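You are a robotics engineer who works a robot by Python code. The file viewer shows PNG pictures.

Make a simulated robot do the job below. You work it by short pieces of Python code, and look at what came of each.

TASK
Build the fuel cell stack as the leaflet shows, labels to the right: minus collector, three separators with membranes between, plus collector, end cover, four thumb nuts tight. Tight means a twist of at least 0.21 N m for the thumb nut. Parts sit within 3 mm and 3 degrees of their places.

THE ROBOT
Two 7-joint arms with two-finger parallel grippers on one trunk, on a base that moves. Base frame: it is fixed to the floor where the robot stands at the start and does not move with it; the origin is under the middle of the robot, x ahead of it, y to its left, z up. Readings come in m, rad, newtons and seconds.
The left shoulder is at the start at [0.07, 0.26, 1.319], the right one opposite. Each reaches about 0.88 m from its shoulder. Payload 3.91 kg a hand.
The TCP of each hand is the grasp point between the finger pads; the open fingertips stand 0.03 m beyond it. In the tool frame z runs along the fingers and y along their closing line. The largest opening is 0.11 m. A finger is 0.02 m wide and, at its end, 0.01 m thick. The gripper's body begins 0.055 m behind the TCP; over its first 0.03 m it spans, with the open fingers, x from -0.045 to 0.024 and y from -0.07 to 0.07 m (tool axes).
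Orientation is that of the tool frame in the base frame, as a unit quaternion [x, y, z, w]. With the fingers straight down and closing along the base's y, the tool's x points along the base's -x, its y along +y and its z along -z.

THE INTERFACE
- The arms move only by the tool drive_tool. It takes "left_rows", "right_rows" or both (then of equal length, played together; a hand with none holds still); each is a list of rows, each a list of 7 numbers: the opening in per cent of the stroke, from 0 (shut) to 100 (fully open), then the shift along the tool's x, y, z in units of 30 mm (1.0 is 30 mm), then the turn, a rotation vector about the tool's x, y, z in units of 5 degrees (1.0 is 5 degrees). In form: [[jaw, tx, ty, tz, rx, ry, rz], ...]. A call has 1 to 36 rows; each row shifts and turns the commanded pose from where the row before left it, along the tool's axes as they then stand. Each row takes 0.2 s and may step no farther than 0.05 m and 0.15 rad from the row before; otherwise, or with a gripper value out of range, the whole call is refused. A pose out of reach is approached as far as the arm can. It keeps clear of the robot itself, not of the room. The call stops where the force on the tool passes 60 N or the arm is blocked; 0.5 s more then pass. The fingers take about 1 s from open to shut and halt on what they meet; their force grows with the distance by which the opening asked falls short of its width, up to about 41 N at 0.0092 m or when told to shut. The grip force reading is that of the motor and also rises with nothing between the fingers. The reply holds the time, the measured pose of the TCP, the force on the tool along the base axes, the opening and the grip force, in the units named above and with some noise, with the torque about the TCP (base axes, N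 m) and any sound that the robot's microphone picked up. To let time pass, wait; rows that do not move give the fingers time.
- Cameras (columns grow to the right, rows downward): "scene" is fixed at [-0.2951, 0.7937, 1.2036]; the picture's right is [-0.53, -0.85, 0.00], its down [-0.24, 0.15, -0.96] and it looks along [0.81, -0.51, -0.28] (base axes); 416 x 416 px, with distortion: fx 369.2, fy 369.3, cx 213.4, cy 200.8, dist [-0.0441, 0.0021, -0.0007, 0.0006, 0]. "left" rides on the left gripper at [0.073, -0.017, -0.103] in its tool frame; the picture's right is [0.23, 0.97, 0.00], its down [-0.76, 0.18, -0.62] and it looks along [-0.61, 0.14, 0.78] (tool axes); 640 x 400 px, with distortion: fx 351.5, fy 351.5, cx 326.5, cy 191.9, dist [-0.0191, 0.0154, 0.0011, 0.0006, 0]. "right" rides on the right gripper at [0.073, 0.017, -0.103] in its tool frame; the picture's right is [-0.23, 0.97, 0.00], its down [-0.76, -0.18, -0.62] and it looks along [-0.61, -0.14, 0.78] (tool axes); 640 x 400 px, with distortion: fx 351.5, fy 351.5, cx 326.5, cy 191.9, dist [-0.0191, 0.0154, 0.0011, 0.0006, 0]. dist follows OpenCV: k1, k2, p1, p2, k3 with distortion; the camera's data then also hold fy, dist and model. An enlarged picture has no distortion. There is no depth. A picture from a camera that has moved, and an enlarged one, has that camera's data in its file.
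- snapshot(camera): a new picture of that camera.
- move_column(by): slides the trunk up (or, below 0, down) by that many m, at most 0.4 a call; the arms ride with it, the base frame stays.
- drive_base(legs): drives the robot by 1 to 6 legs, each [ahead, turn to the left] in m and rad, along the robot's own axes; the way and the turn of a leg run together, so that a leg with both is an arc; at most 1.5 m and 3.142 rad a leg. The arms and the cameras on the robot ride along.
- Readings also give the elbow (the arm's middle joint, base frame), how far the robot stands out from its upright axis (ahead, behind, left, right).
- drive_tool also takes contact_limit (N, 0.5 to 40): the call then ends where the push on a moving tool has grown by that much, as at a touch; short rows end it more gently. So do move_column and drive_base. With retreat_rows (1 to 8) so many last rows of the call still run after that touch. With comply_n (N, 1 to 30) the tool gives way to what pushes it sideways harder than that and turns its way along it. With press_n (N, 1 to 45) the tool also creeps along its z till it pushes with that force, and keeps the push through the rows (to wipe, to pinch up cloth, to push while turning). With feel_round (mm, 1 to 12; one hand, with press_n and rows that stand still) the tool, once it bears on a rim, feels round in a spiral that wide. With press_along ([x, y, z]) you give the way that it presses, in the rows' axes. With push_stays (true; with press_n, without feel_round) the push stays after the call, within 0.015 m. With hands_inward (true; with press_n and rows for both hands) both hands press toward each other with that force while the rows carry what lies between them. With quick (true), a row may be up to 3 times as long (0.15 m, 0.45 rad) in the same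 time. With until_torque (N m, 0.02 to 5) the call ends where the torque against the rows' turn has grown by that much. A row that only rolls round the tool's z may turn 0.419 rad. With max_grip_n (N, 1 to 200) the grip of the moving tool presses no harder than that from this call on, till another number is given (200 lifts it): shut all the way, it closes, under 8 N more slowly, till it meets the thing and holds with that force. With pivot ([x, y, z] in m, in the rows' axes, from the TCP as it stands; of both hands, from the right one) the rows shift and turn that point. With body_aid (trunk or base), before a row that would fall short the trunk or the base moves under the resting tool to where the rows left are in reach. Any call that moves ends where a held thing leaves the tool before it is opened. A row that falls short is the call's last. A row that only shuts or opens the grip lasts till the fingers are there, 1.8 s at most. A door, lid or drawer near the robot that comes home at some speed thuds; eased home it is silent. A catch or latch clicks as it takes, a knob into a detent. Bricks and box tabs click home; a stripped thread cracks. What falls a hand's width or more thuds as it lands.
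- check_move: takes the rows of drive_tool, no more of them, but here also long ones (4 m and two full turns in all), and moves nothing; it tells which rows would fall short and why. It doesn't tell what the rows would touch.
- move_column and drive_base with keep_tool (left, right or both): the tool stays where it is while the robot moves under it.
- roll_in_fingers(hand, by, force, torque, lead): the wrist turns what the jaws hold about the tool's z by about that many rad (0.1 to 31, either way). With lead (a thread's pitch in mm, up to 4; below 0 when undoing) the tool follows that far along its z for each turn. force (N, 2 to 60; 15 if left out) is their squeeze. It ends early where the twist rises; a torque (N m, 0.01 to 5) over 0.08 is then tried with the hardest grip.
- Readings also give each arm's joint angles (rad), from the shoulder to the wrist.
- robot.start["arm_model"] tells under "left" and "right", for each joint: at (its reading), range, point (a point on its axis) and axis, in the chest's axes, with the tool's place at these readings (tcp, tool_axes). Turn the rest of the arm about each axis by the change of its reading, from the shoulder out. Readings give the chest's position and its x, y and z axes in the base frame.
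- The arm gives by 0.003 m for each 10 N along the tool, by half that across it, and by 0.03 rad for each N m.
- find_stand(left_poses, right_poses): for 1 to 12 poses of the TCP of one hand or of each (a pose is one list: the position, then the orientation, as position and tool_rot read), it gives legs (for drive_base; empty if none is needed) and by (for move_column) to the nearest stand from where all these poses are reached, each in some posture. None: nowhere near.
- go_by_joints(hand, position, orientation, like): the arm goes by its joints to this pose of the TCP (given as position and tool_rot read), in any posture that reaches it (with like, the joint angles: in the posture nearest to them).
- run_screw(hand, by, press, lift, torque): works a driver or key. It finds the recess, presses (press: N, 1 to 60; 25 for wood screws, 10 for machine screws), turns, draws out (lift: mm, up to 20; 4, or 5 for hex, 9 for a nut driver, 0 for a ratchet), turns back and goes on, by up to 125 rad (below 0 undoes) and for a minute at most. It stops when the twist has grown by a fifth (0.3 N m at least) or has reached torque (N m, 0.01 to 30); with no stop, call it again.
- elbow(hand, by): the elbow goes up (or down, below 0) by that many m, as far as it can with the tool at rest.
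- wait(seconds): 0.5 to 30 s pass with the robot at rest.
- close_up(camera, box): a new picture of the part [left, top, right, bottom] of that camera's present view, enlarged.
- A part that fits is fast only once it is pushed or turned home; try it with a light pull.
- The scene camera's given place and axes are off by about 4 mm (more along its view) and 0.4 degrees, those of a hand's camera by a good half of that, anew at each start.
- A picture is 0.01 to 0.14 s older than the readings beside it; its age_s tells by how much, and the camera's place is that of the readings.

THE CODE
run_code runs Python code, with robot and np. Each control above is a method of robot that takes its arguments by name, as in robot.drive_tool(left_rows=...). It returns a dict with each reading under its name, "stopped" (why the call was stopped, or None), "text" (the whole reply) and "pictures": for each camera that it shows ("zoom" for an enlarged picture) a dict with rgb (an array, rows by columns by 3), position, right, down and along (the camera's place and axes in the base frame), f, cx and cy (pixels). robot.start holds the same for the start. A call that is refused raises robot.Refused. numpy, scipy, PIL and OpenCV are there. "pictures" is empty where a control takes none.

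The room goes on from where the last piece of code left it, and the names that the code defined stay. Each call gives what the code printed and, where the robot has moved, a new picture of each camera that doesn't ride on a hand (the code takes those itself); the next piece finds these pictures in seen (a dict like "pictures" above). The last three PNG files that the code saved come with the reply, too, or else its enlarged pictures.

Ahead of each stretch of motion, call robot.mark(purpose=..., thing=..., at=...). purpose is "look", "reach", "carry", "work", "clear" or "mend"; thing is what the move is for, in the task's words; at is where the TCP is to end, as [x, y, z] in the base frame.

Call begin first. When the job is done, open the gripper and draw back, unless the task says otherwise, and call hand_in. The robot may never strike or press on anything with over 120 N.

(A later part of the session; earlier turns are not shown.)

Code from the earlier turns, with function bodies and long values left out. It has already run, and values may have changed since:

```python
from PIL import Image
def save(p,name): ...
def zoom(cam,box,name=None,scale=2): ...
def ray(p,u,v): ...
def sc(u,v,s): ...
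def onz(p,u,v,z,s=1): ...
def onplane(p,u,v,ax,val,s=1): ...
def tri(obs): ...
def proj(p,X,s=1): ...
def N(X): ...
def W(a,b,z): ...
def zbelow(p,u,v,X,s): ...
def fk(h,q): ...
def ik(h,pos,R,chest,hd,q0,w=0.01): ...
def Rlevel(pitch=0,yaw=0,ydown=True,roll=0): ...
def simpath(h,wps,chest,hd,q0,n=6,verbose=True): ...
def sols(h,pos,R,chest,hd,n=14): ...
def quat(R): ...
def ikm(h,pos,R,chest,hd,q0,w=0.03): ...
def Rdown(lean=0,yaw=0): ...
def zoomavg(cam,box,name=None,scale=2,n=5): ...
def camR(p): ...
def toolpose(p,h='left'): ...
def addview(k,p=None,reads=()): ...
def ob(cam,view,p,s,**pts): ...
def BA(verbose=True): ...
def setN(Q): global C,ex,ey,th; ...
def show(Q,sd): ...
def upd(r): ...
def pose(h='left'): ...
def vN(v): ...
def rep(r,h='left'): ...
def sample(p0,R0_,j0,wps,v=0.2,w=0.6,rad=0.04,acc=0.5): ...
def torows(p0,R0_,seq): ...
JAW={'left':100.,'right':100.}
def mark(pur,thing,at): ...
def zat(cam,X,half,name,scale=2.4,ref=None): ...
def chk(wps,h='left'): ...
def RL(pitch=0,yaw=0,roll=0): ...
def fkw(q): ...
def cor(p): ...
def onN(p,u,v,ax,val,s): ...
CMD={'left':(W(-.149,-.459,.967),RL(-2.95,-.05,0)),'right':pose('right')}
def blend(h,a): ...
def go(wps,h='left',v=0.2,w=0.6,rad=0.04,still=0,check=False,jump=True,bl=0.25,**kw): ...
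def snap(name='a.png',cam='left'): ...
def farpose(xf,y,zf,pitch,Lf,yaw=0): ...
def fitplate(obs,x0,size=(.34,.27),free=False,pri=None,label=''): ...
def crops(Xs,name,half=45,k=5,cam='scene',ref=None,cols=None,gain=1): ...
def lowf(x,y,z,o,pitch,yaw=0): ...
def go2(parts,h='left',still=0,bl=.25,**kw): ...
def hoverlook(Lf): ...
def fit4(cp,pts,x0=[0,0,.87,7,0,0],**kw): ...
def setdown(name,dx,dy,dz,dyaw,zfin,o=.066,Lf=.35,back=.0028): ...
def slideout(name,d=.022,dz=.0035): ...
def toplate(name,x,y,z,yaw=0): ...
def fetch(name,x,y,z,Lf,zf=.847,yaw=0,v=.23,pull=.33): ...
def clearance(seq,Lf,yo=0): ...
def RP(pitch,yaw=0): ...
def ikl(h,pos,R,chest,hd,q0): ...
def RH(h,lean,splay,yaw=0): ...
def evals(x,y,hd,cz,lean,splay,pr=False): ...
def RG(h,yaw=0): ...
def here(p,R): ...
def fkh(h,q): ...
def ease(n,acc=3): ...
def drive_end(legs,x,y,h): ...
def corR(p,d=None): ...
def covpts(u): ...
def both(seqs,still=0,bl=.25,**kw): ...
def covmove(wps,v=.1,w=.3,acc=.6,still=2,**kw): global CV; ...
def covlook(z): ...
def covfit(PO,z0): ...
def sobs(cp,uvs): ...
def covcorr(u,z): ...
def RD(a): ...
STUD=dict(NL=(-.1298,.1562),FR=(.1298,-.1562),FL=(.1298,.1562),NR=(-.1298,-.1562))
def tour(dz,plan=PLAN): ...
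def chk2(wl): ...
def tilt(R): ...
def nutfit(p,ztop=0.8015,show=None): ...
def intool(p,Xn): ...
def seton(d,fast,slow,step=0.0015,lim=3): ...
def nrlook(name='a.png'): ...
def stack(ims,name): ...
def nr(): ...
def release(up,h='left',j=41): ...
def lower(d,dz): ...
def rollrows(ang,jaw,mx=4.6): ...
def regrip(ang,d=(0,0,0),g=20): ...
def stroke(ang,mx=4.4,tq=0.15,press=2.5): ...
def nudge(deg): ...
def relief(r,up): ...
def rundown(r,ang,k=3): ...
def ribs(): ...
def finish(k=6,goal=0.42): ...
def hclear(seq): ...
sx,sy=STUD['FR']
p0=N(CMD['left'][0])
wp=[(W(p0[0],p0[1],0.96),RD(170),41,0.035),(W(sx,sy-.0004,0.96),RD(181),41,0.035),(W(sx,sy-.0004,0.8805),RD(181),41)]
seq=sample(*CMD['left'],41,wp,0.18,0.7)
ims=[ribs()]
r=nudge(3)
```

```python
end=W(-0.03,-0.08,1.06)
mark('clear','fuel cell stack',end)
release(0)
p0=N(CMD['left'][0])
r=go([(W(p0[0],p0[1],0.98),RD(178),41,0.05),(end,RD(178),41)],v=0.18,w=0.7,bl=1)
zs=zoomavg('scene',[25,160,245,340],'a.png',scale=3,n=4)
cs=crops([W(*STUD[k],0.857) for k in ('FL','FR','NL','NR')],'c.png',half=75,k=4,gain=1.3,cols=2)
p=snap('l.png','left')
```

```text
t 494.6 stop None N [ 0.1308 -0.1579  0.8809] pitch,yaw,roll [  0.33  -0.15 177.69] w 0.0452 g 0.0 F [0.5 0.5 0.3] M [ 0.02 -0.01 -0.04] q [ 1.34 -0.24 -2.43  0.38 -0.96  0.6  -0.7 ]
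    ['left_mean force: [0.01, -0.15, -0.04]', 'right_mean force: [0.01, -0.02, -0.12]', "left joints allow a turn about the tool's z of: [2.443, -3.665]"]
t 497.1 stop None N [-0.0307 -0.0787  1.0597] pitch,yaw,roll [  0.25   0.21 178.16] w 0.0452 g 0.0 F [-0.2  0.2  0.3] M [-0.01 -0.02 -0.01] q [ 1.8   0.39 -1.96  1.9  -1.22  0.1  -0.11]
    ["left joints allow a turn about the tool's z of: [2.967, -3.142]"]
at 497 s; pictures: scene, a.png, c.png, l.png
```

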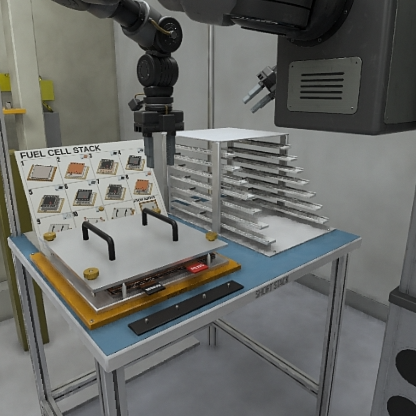

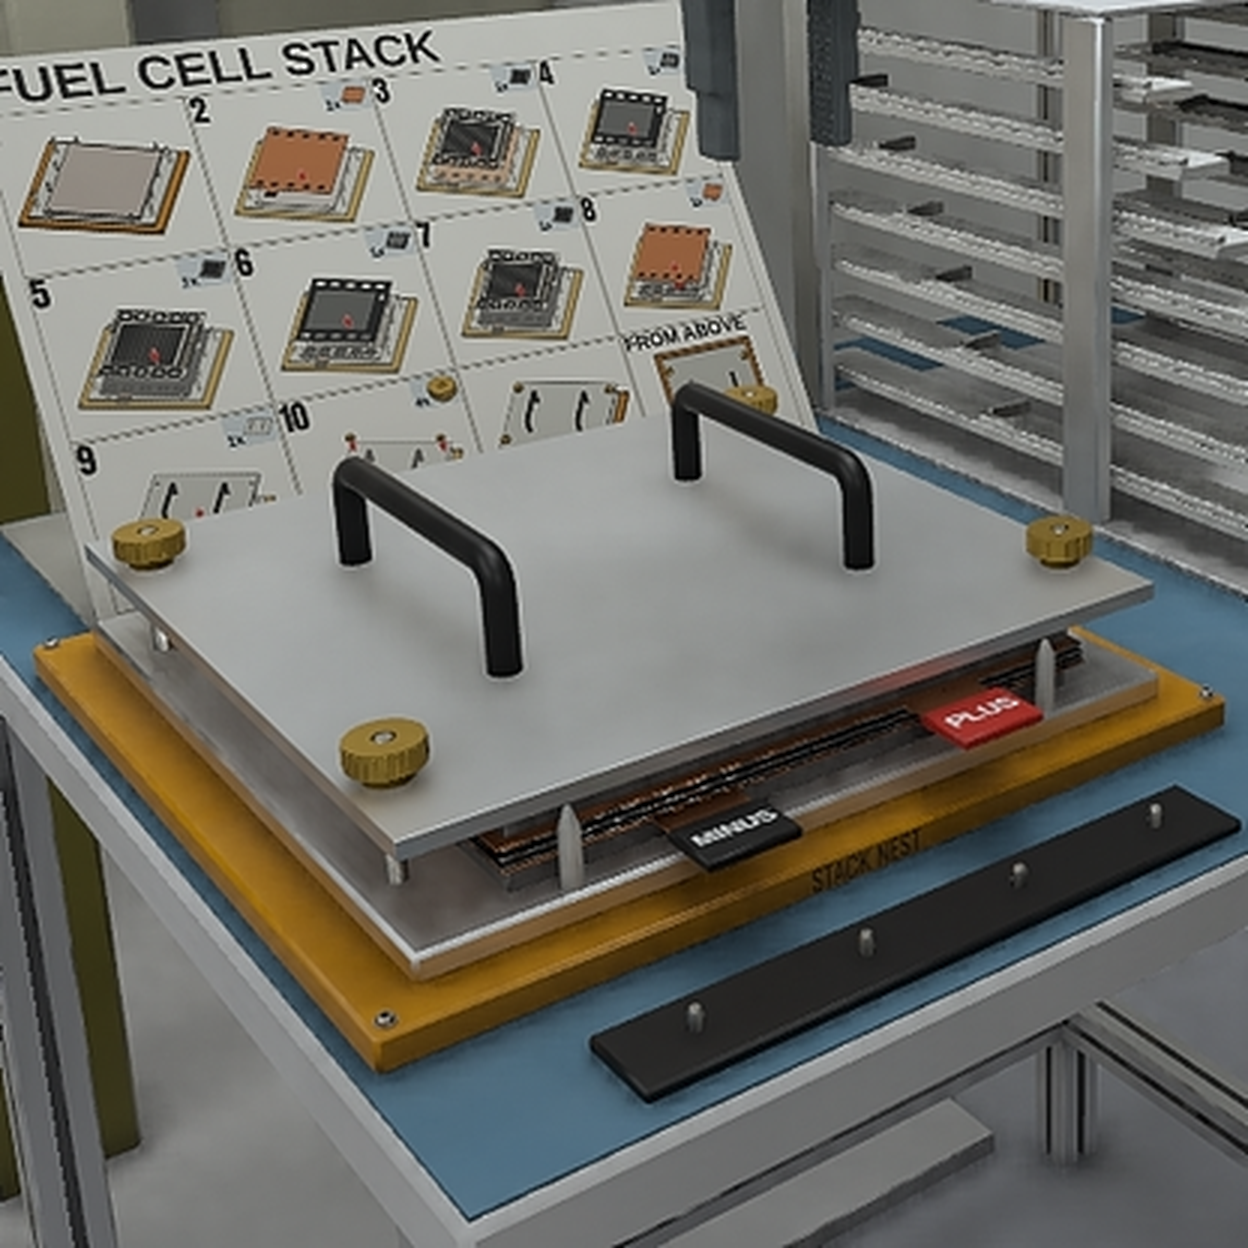

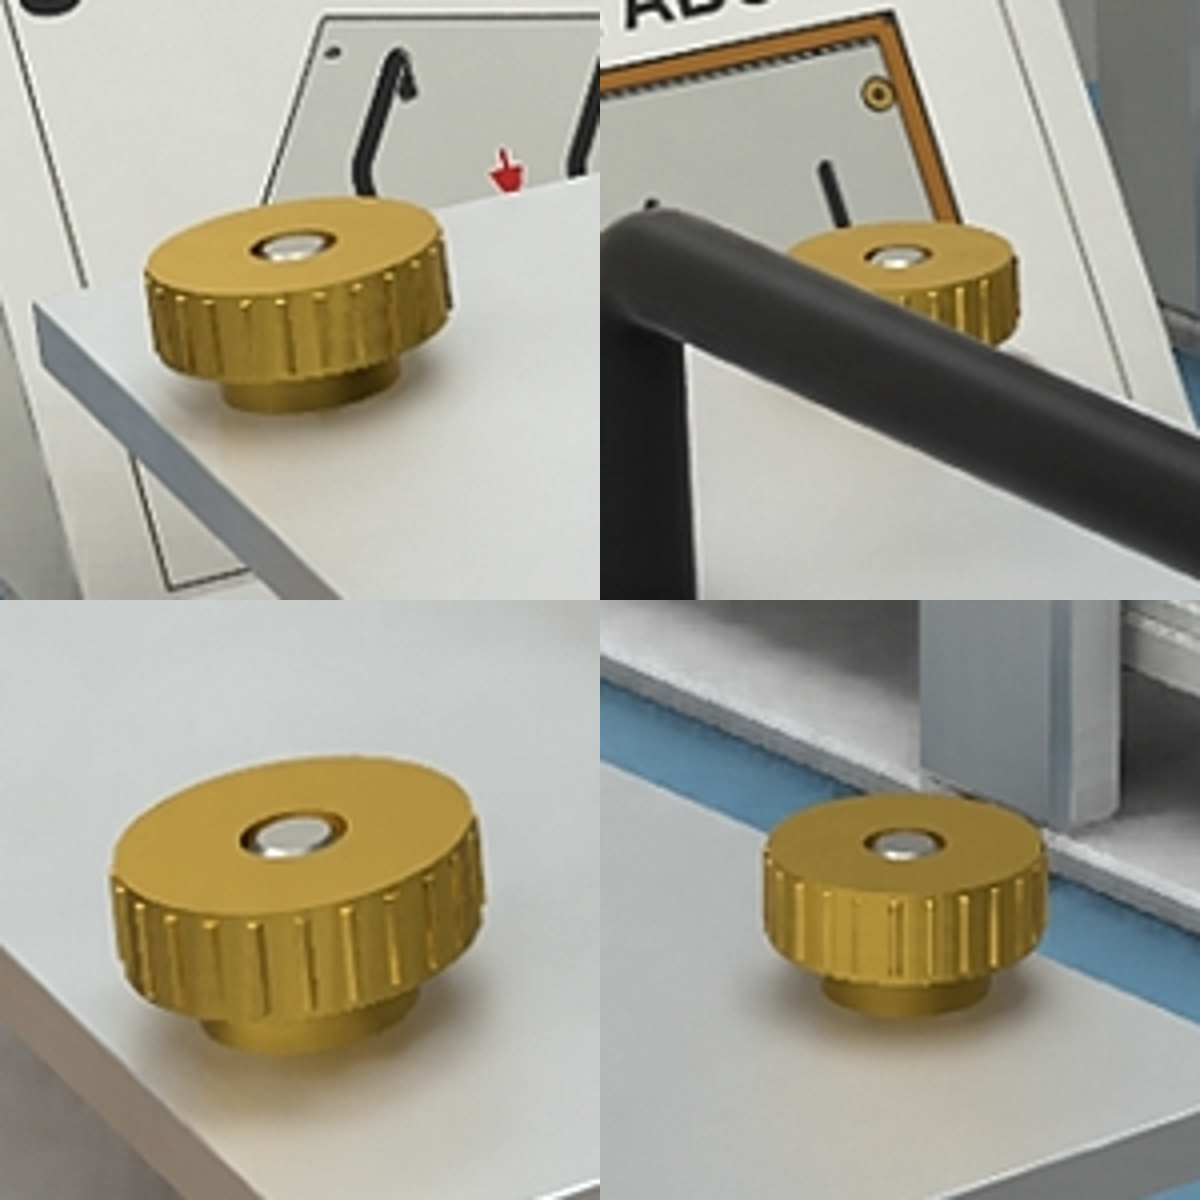

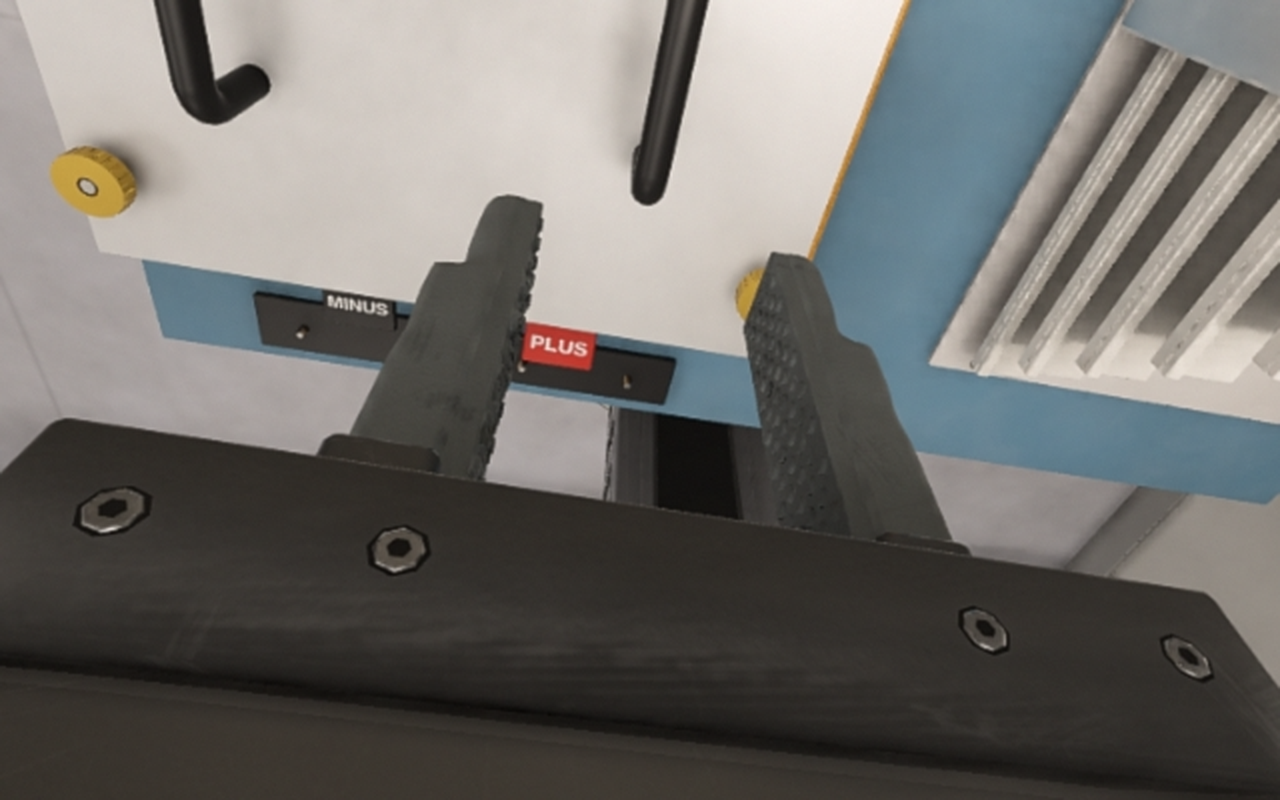

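```python
ce=crops([W(-.165,.13,.823),W(-.165,-.13,.823),W(-.175,.1725,.8475),W(-.175,-.1725,.8475)],'c.png',half=60,k=5,gain=1.8,cols=2)
from PIL import ImageDraw
im=Image.open('c.png'); dr=ImageDraw.Draw(im)
for cc,pts in zip(ce,([(-.165,.13,.817),(-.165,.13,.829)],[(-.165,-.13,.817),(-.165,-.13,.829)],[(-.175,.1725,.8475)],[(-.175,-.1725,.8475)])):
    for X in pts:
        u,v=proj(cor(cc),W(*X)); u=(u+.5)*5; v=(v+.5)*5; dr.ellipse([u-5,v-5,u+5,v+5],outline=(0,255,0),width=2)
im.save('c.png')
```

```text
at 497 s; pictures: c.png
```

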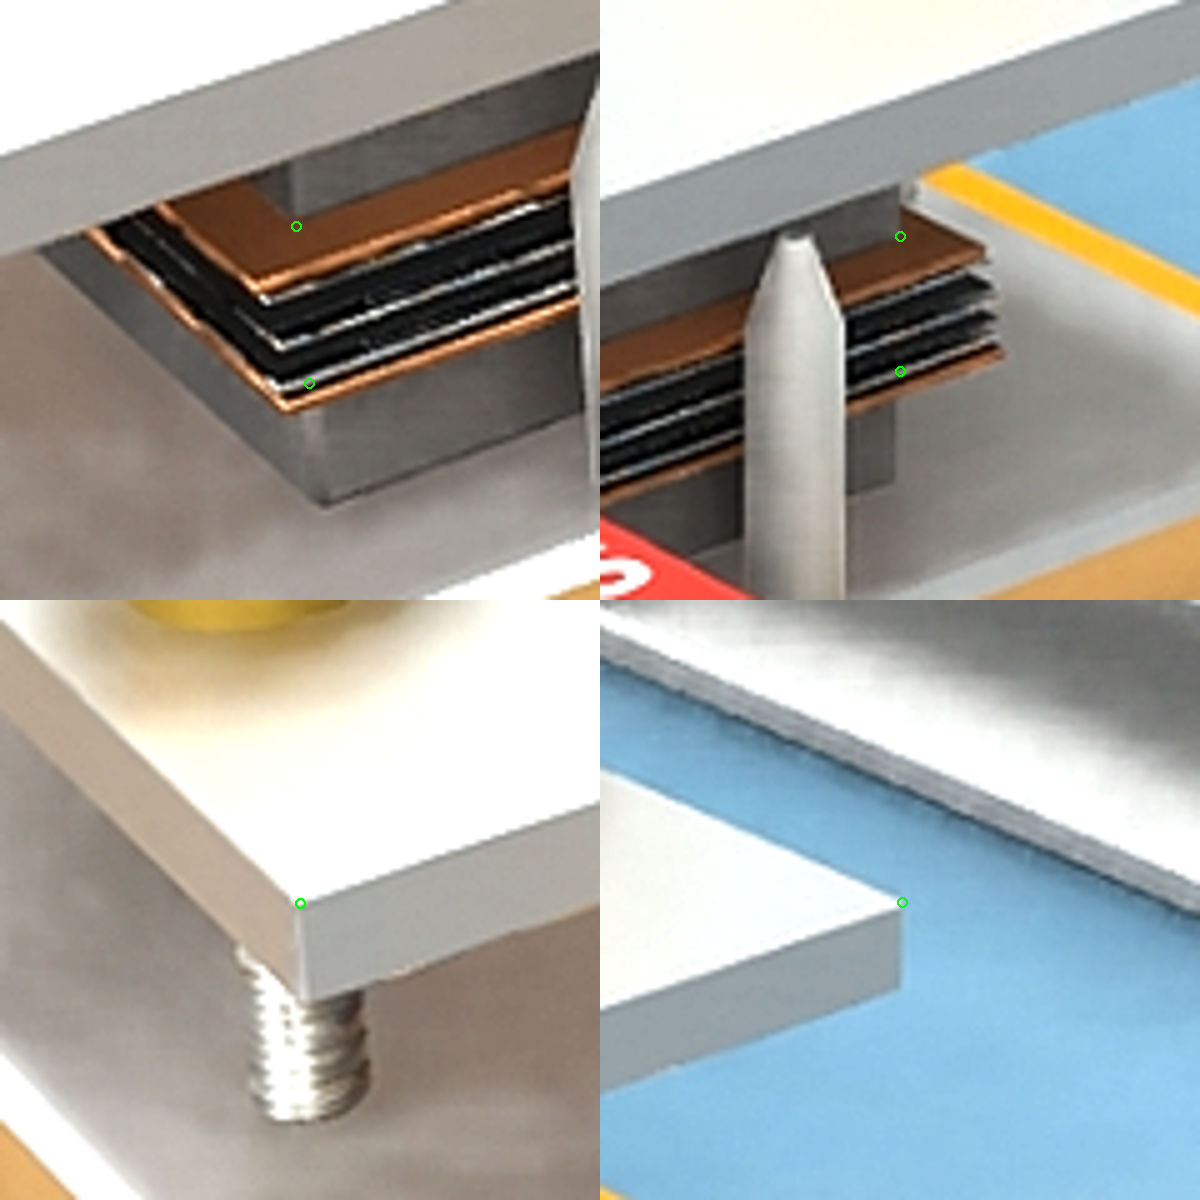

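```python
for nm,zz,a_,b_ in (('minus',.818,(288,404),(1003,349)),('plus',.829,(252,280),(986,248))):
    l_=onN(ce[0],*a_,2,zz,5); r_=onN(ce[1],*b_,2,zz,5); print(nm,l_,r_,'mid',(l_+r_)/2,'yaw',np.degrees(np.arctan2(r_[0]-l_[0],l_[1]-r_[1])))
```

```text
minus [-0.1682  0.133   0.818 ] [-0.1689 -0.1377  0.818 ] mid [-0.1686 -0.0024  0.818 ] yaw -0.15025822913129946
plus [-0.1697  0.1354  0.829 ] [-0.1713 -0.1338  0.829 ] mid [-0.1705  0.0008  0.829 ] yaw -0.33710034896289154
at 497 s; pictures: none, as the robot has not moved
```

Request:
hand_in()

```text
Handed in.
```

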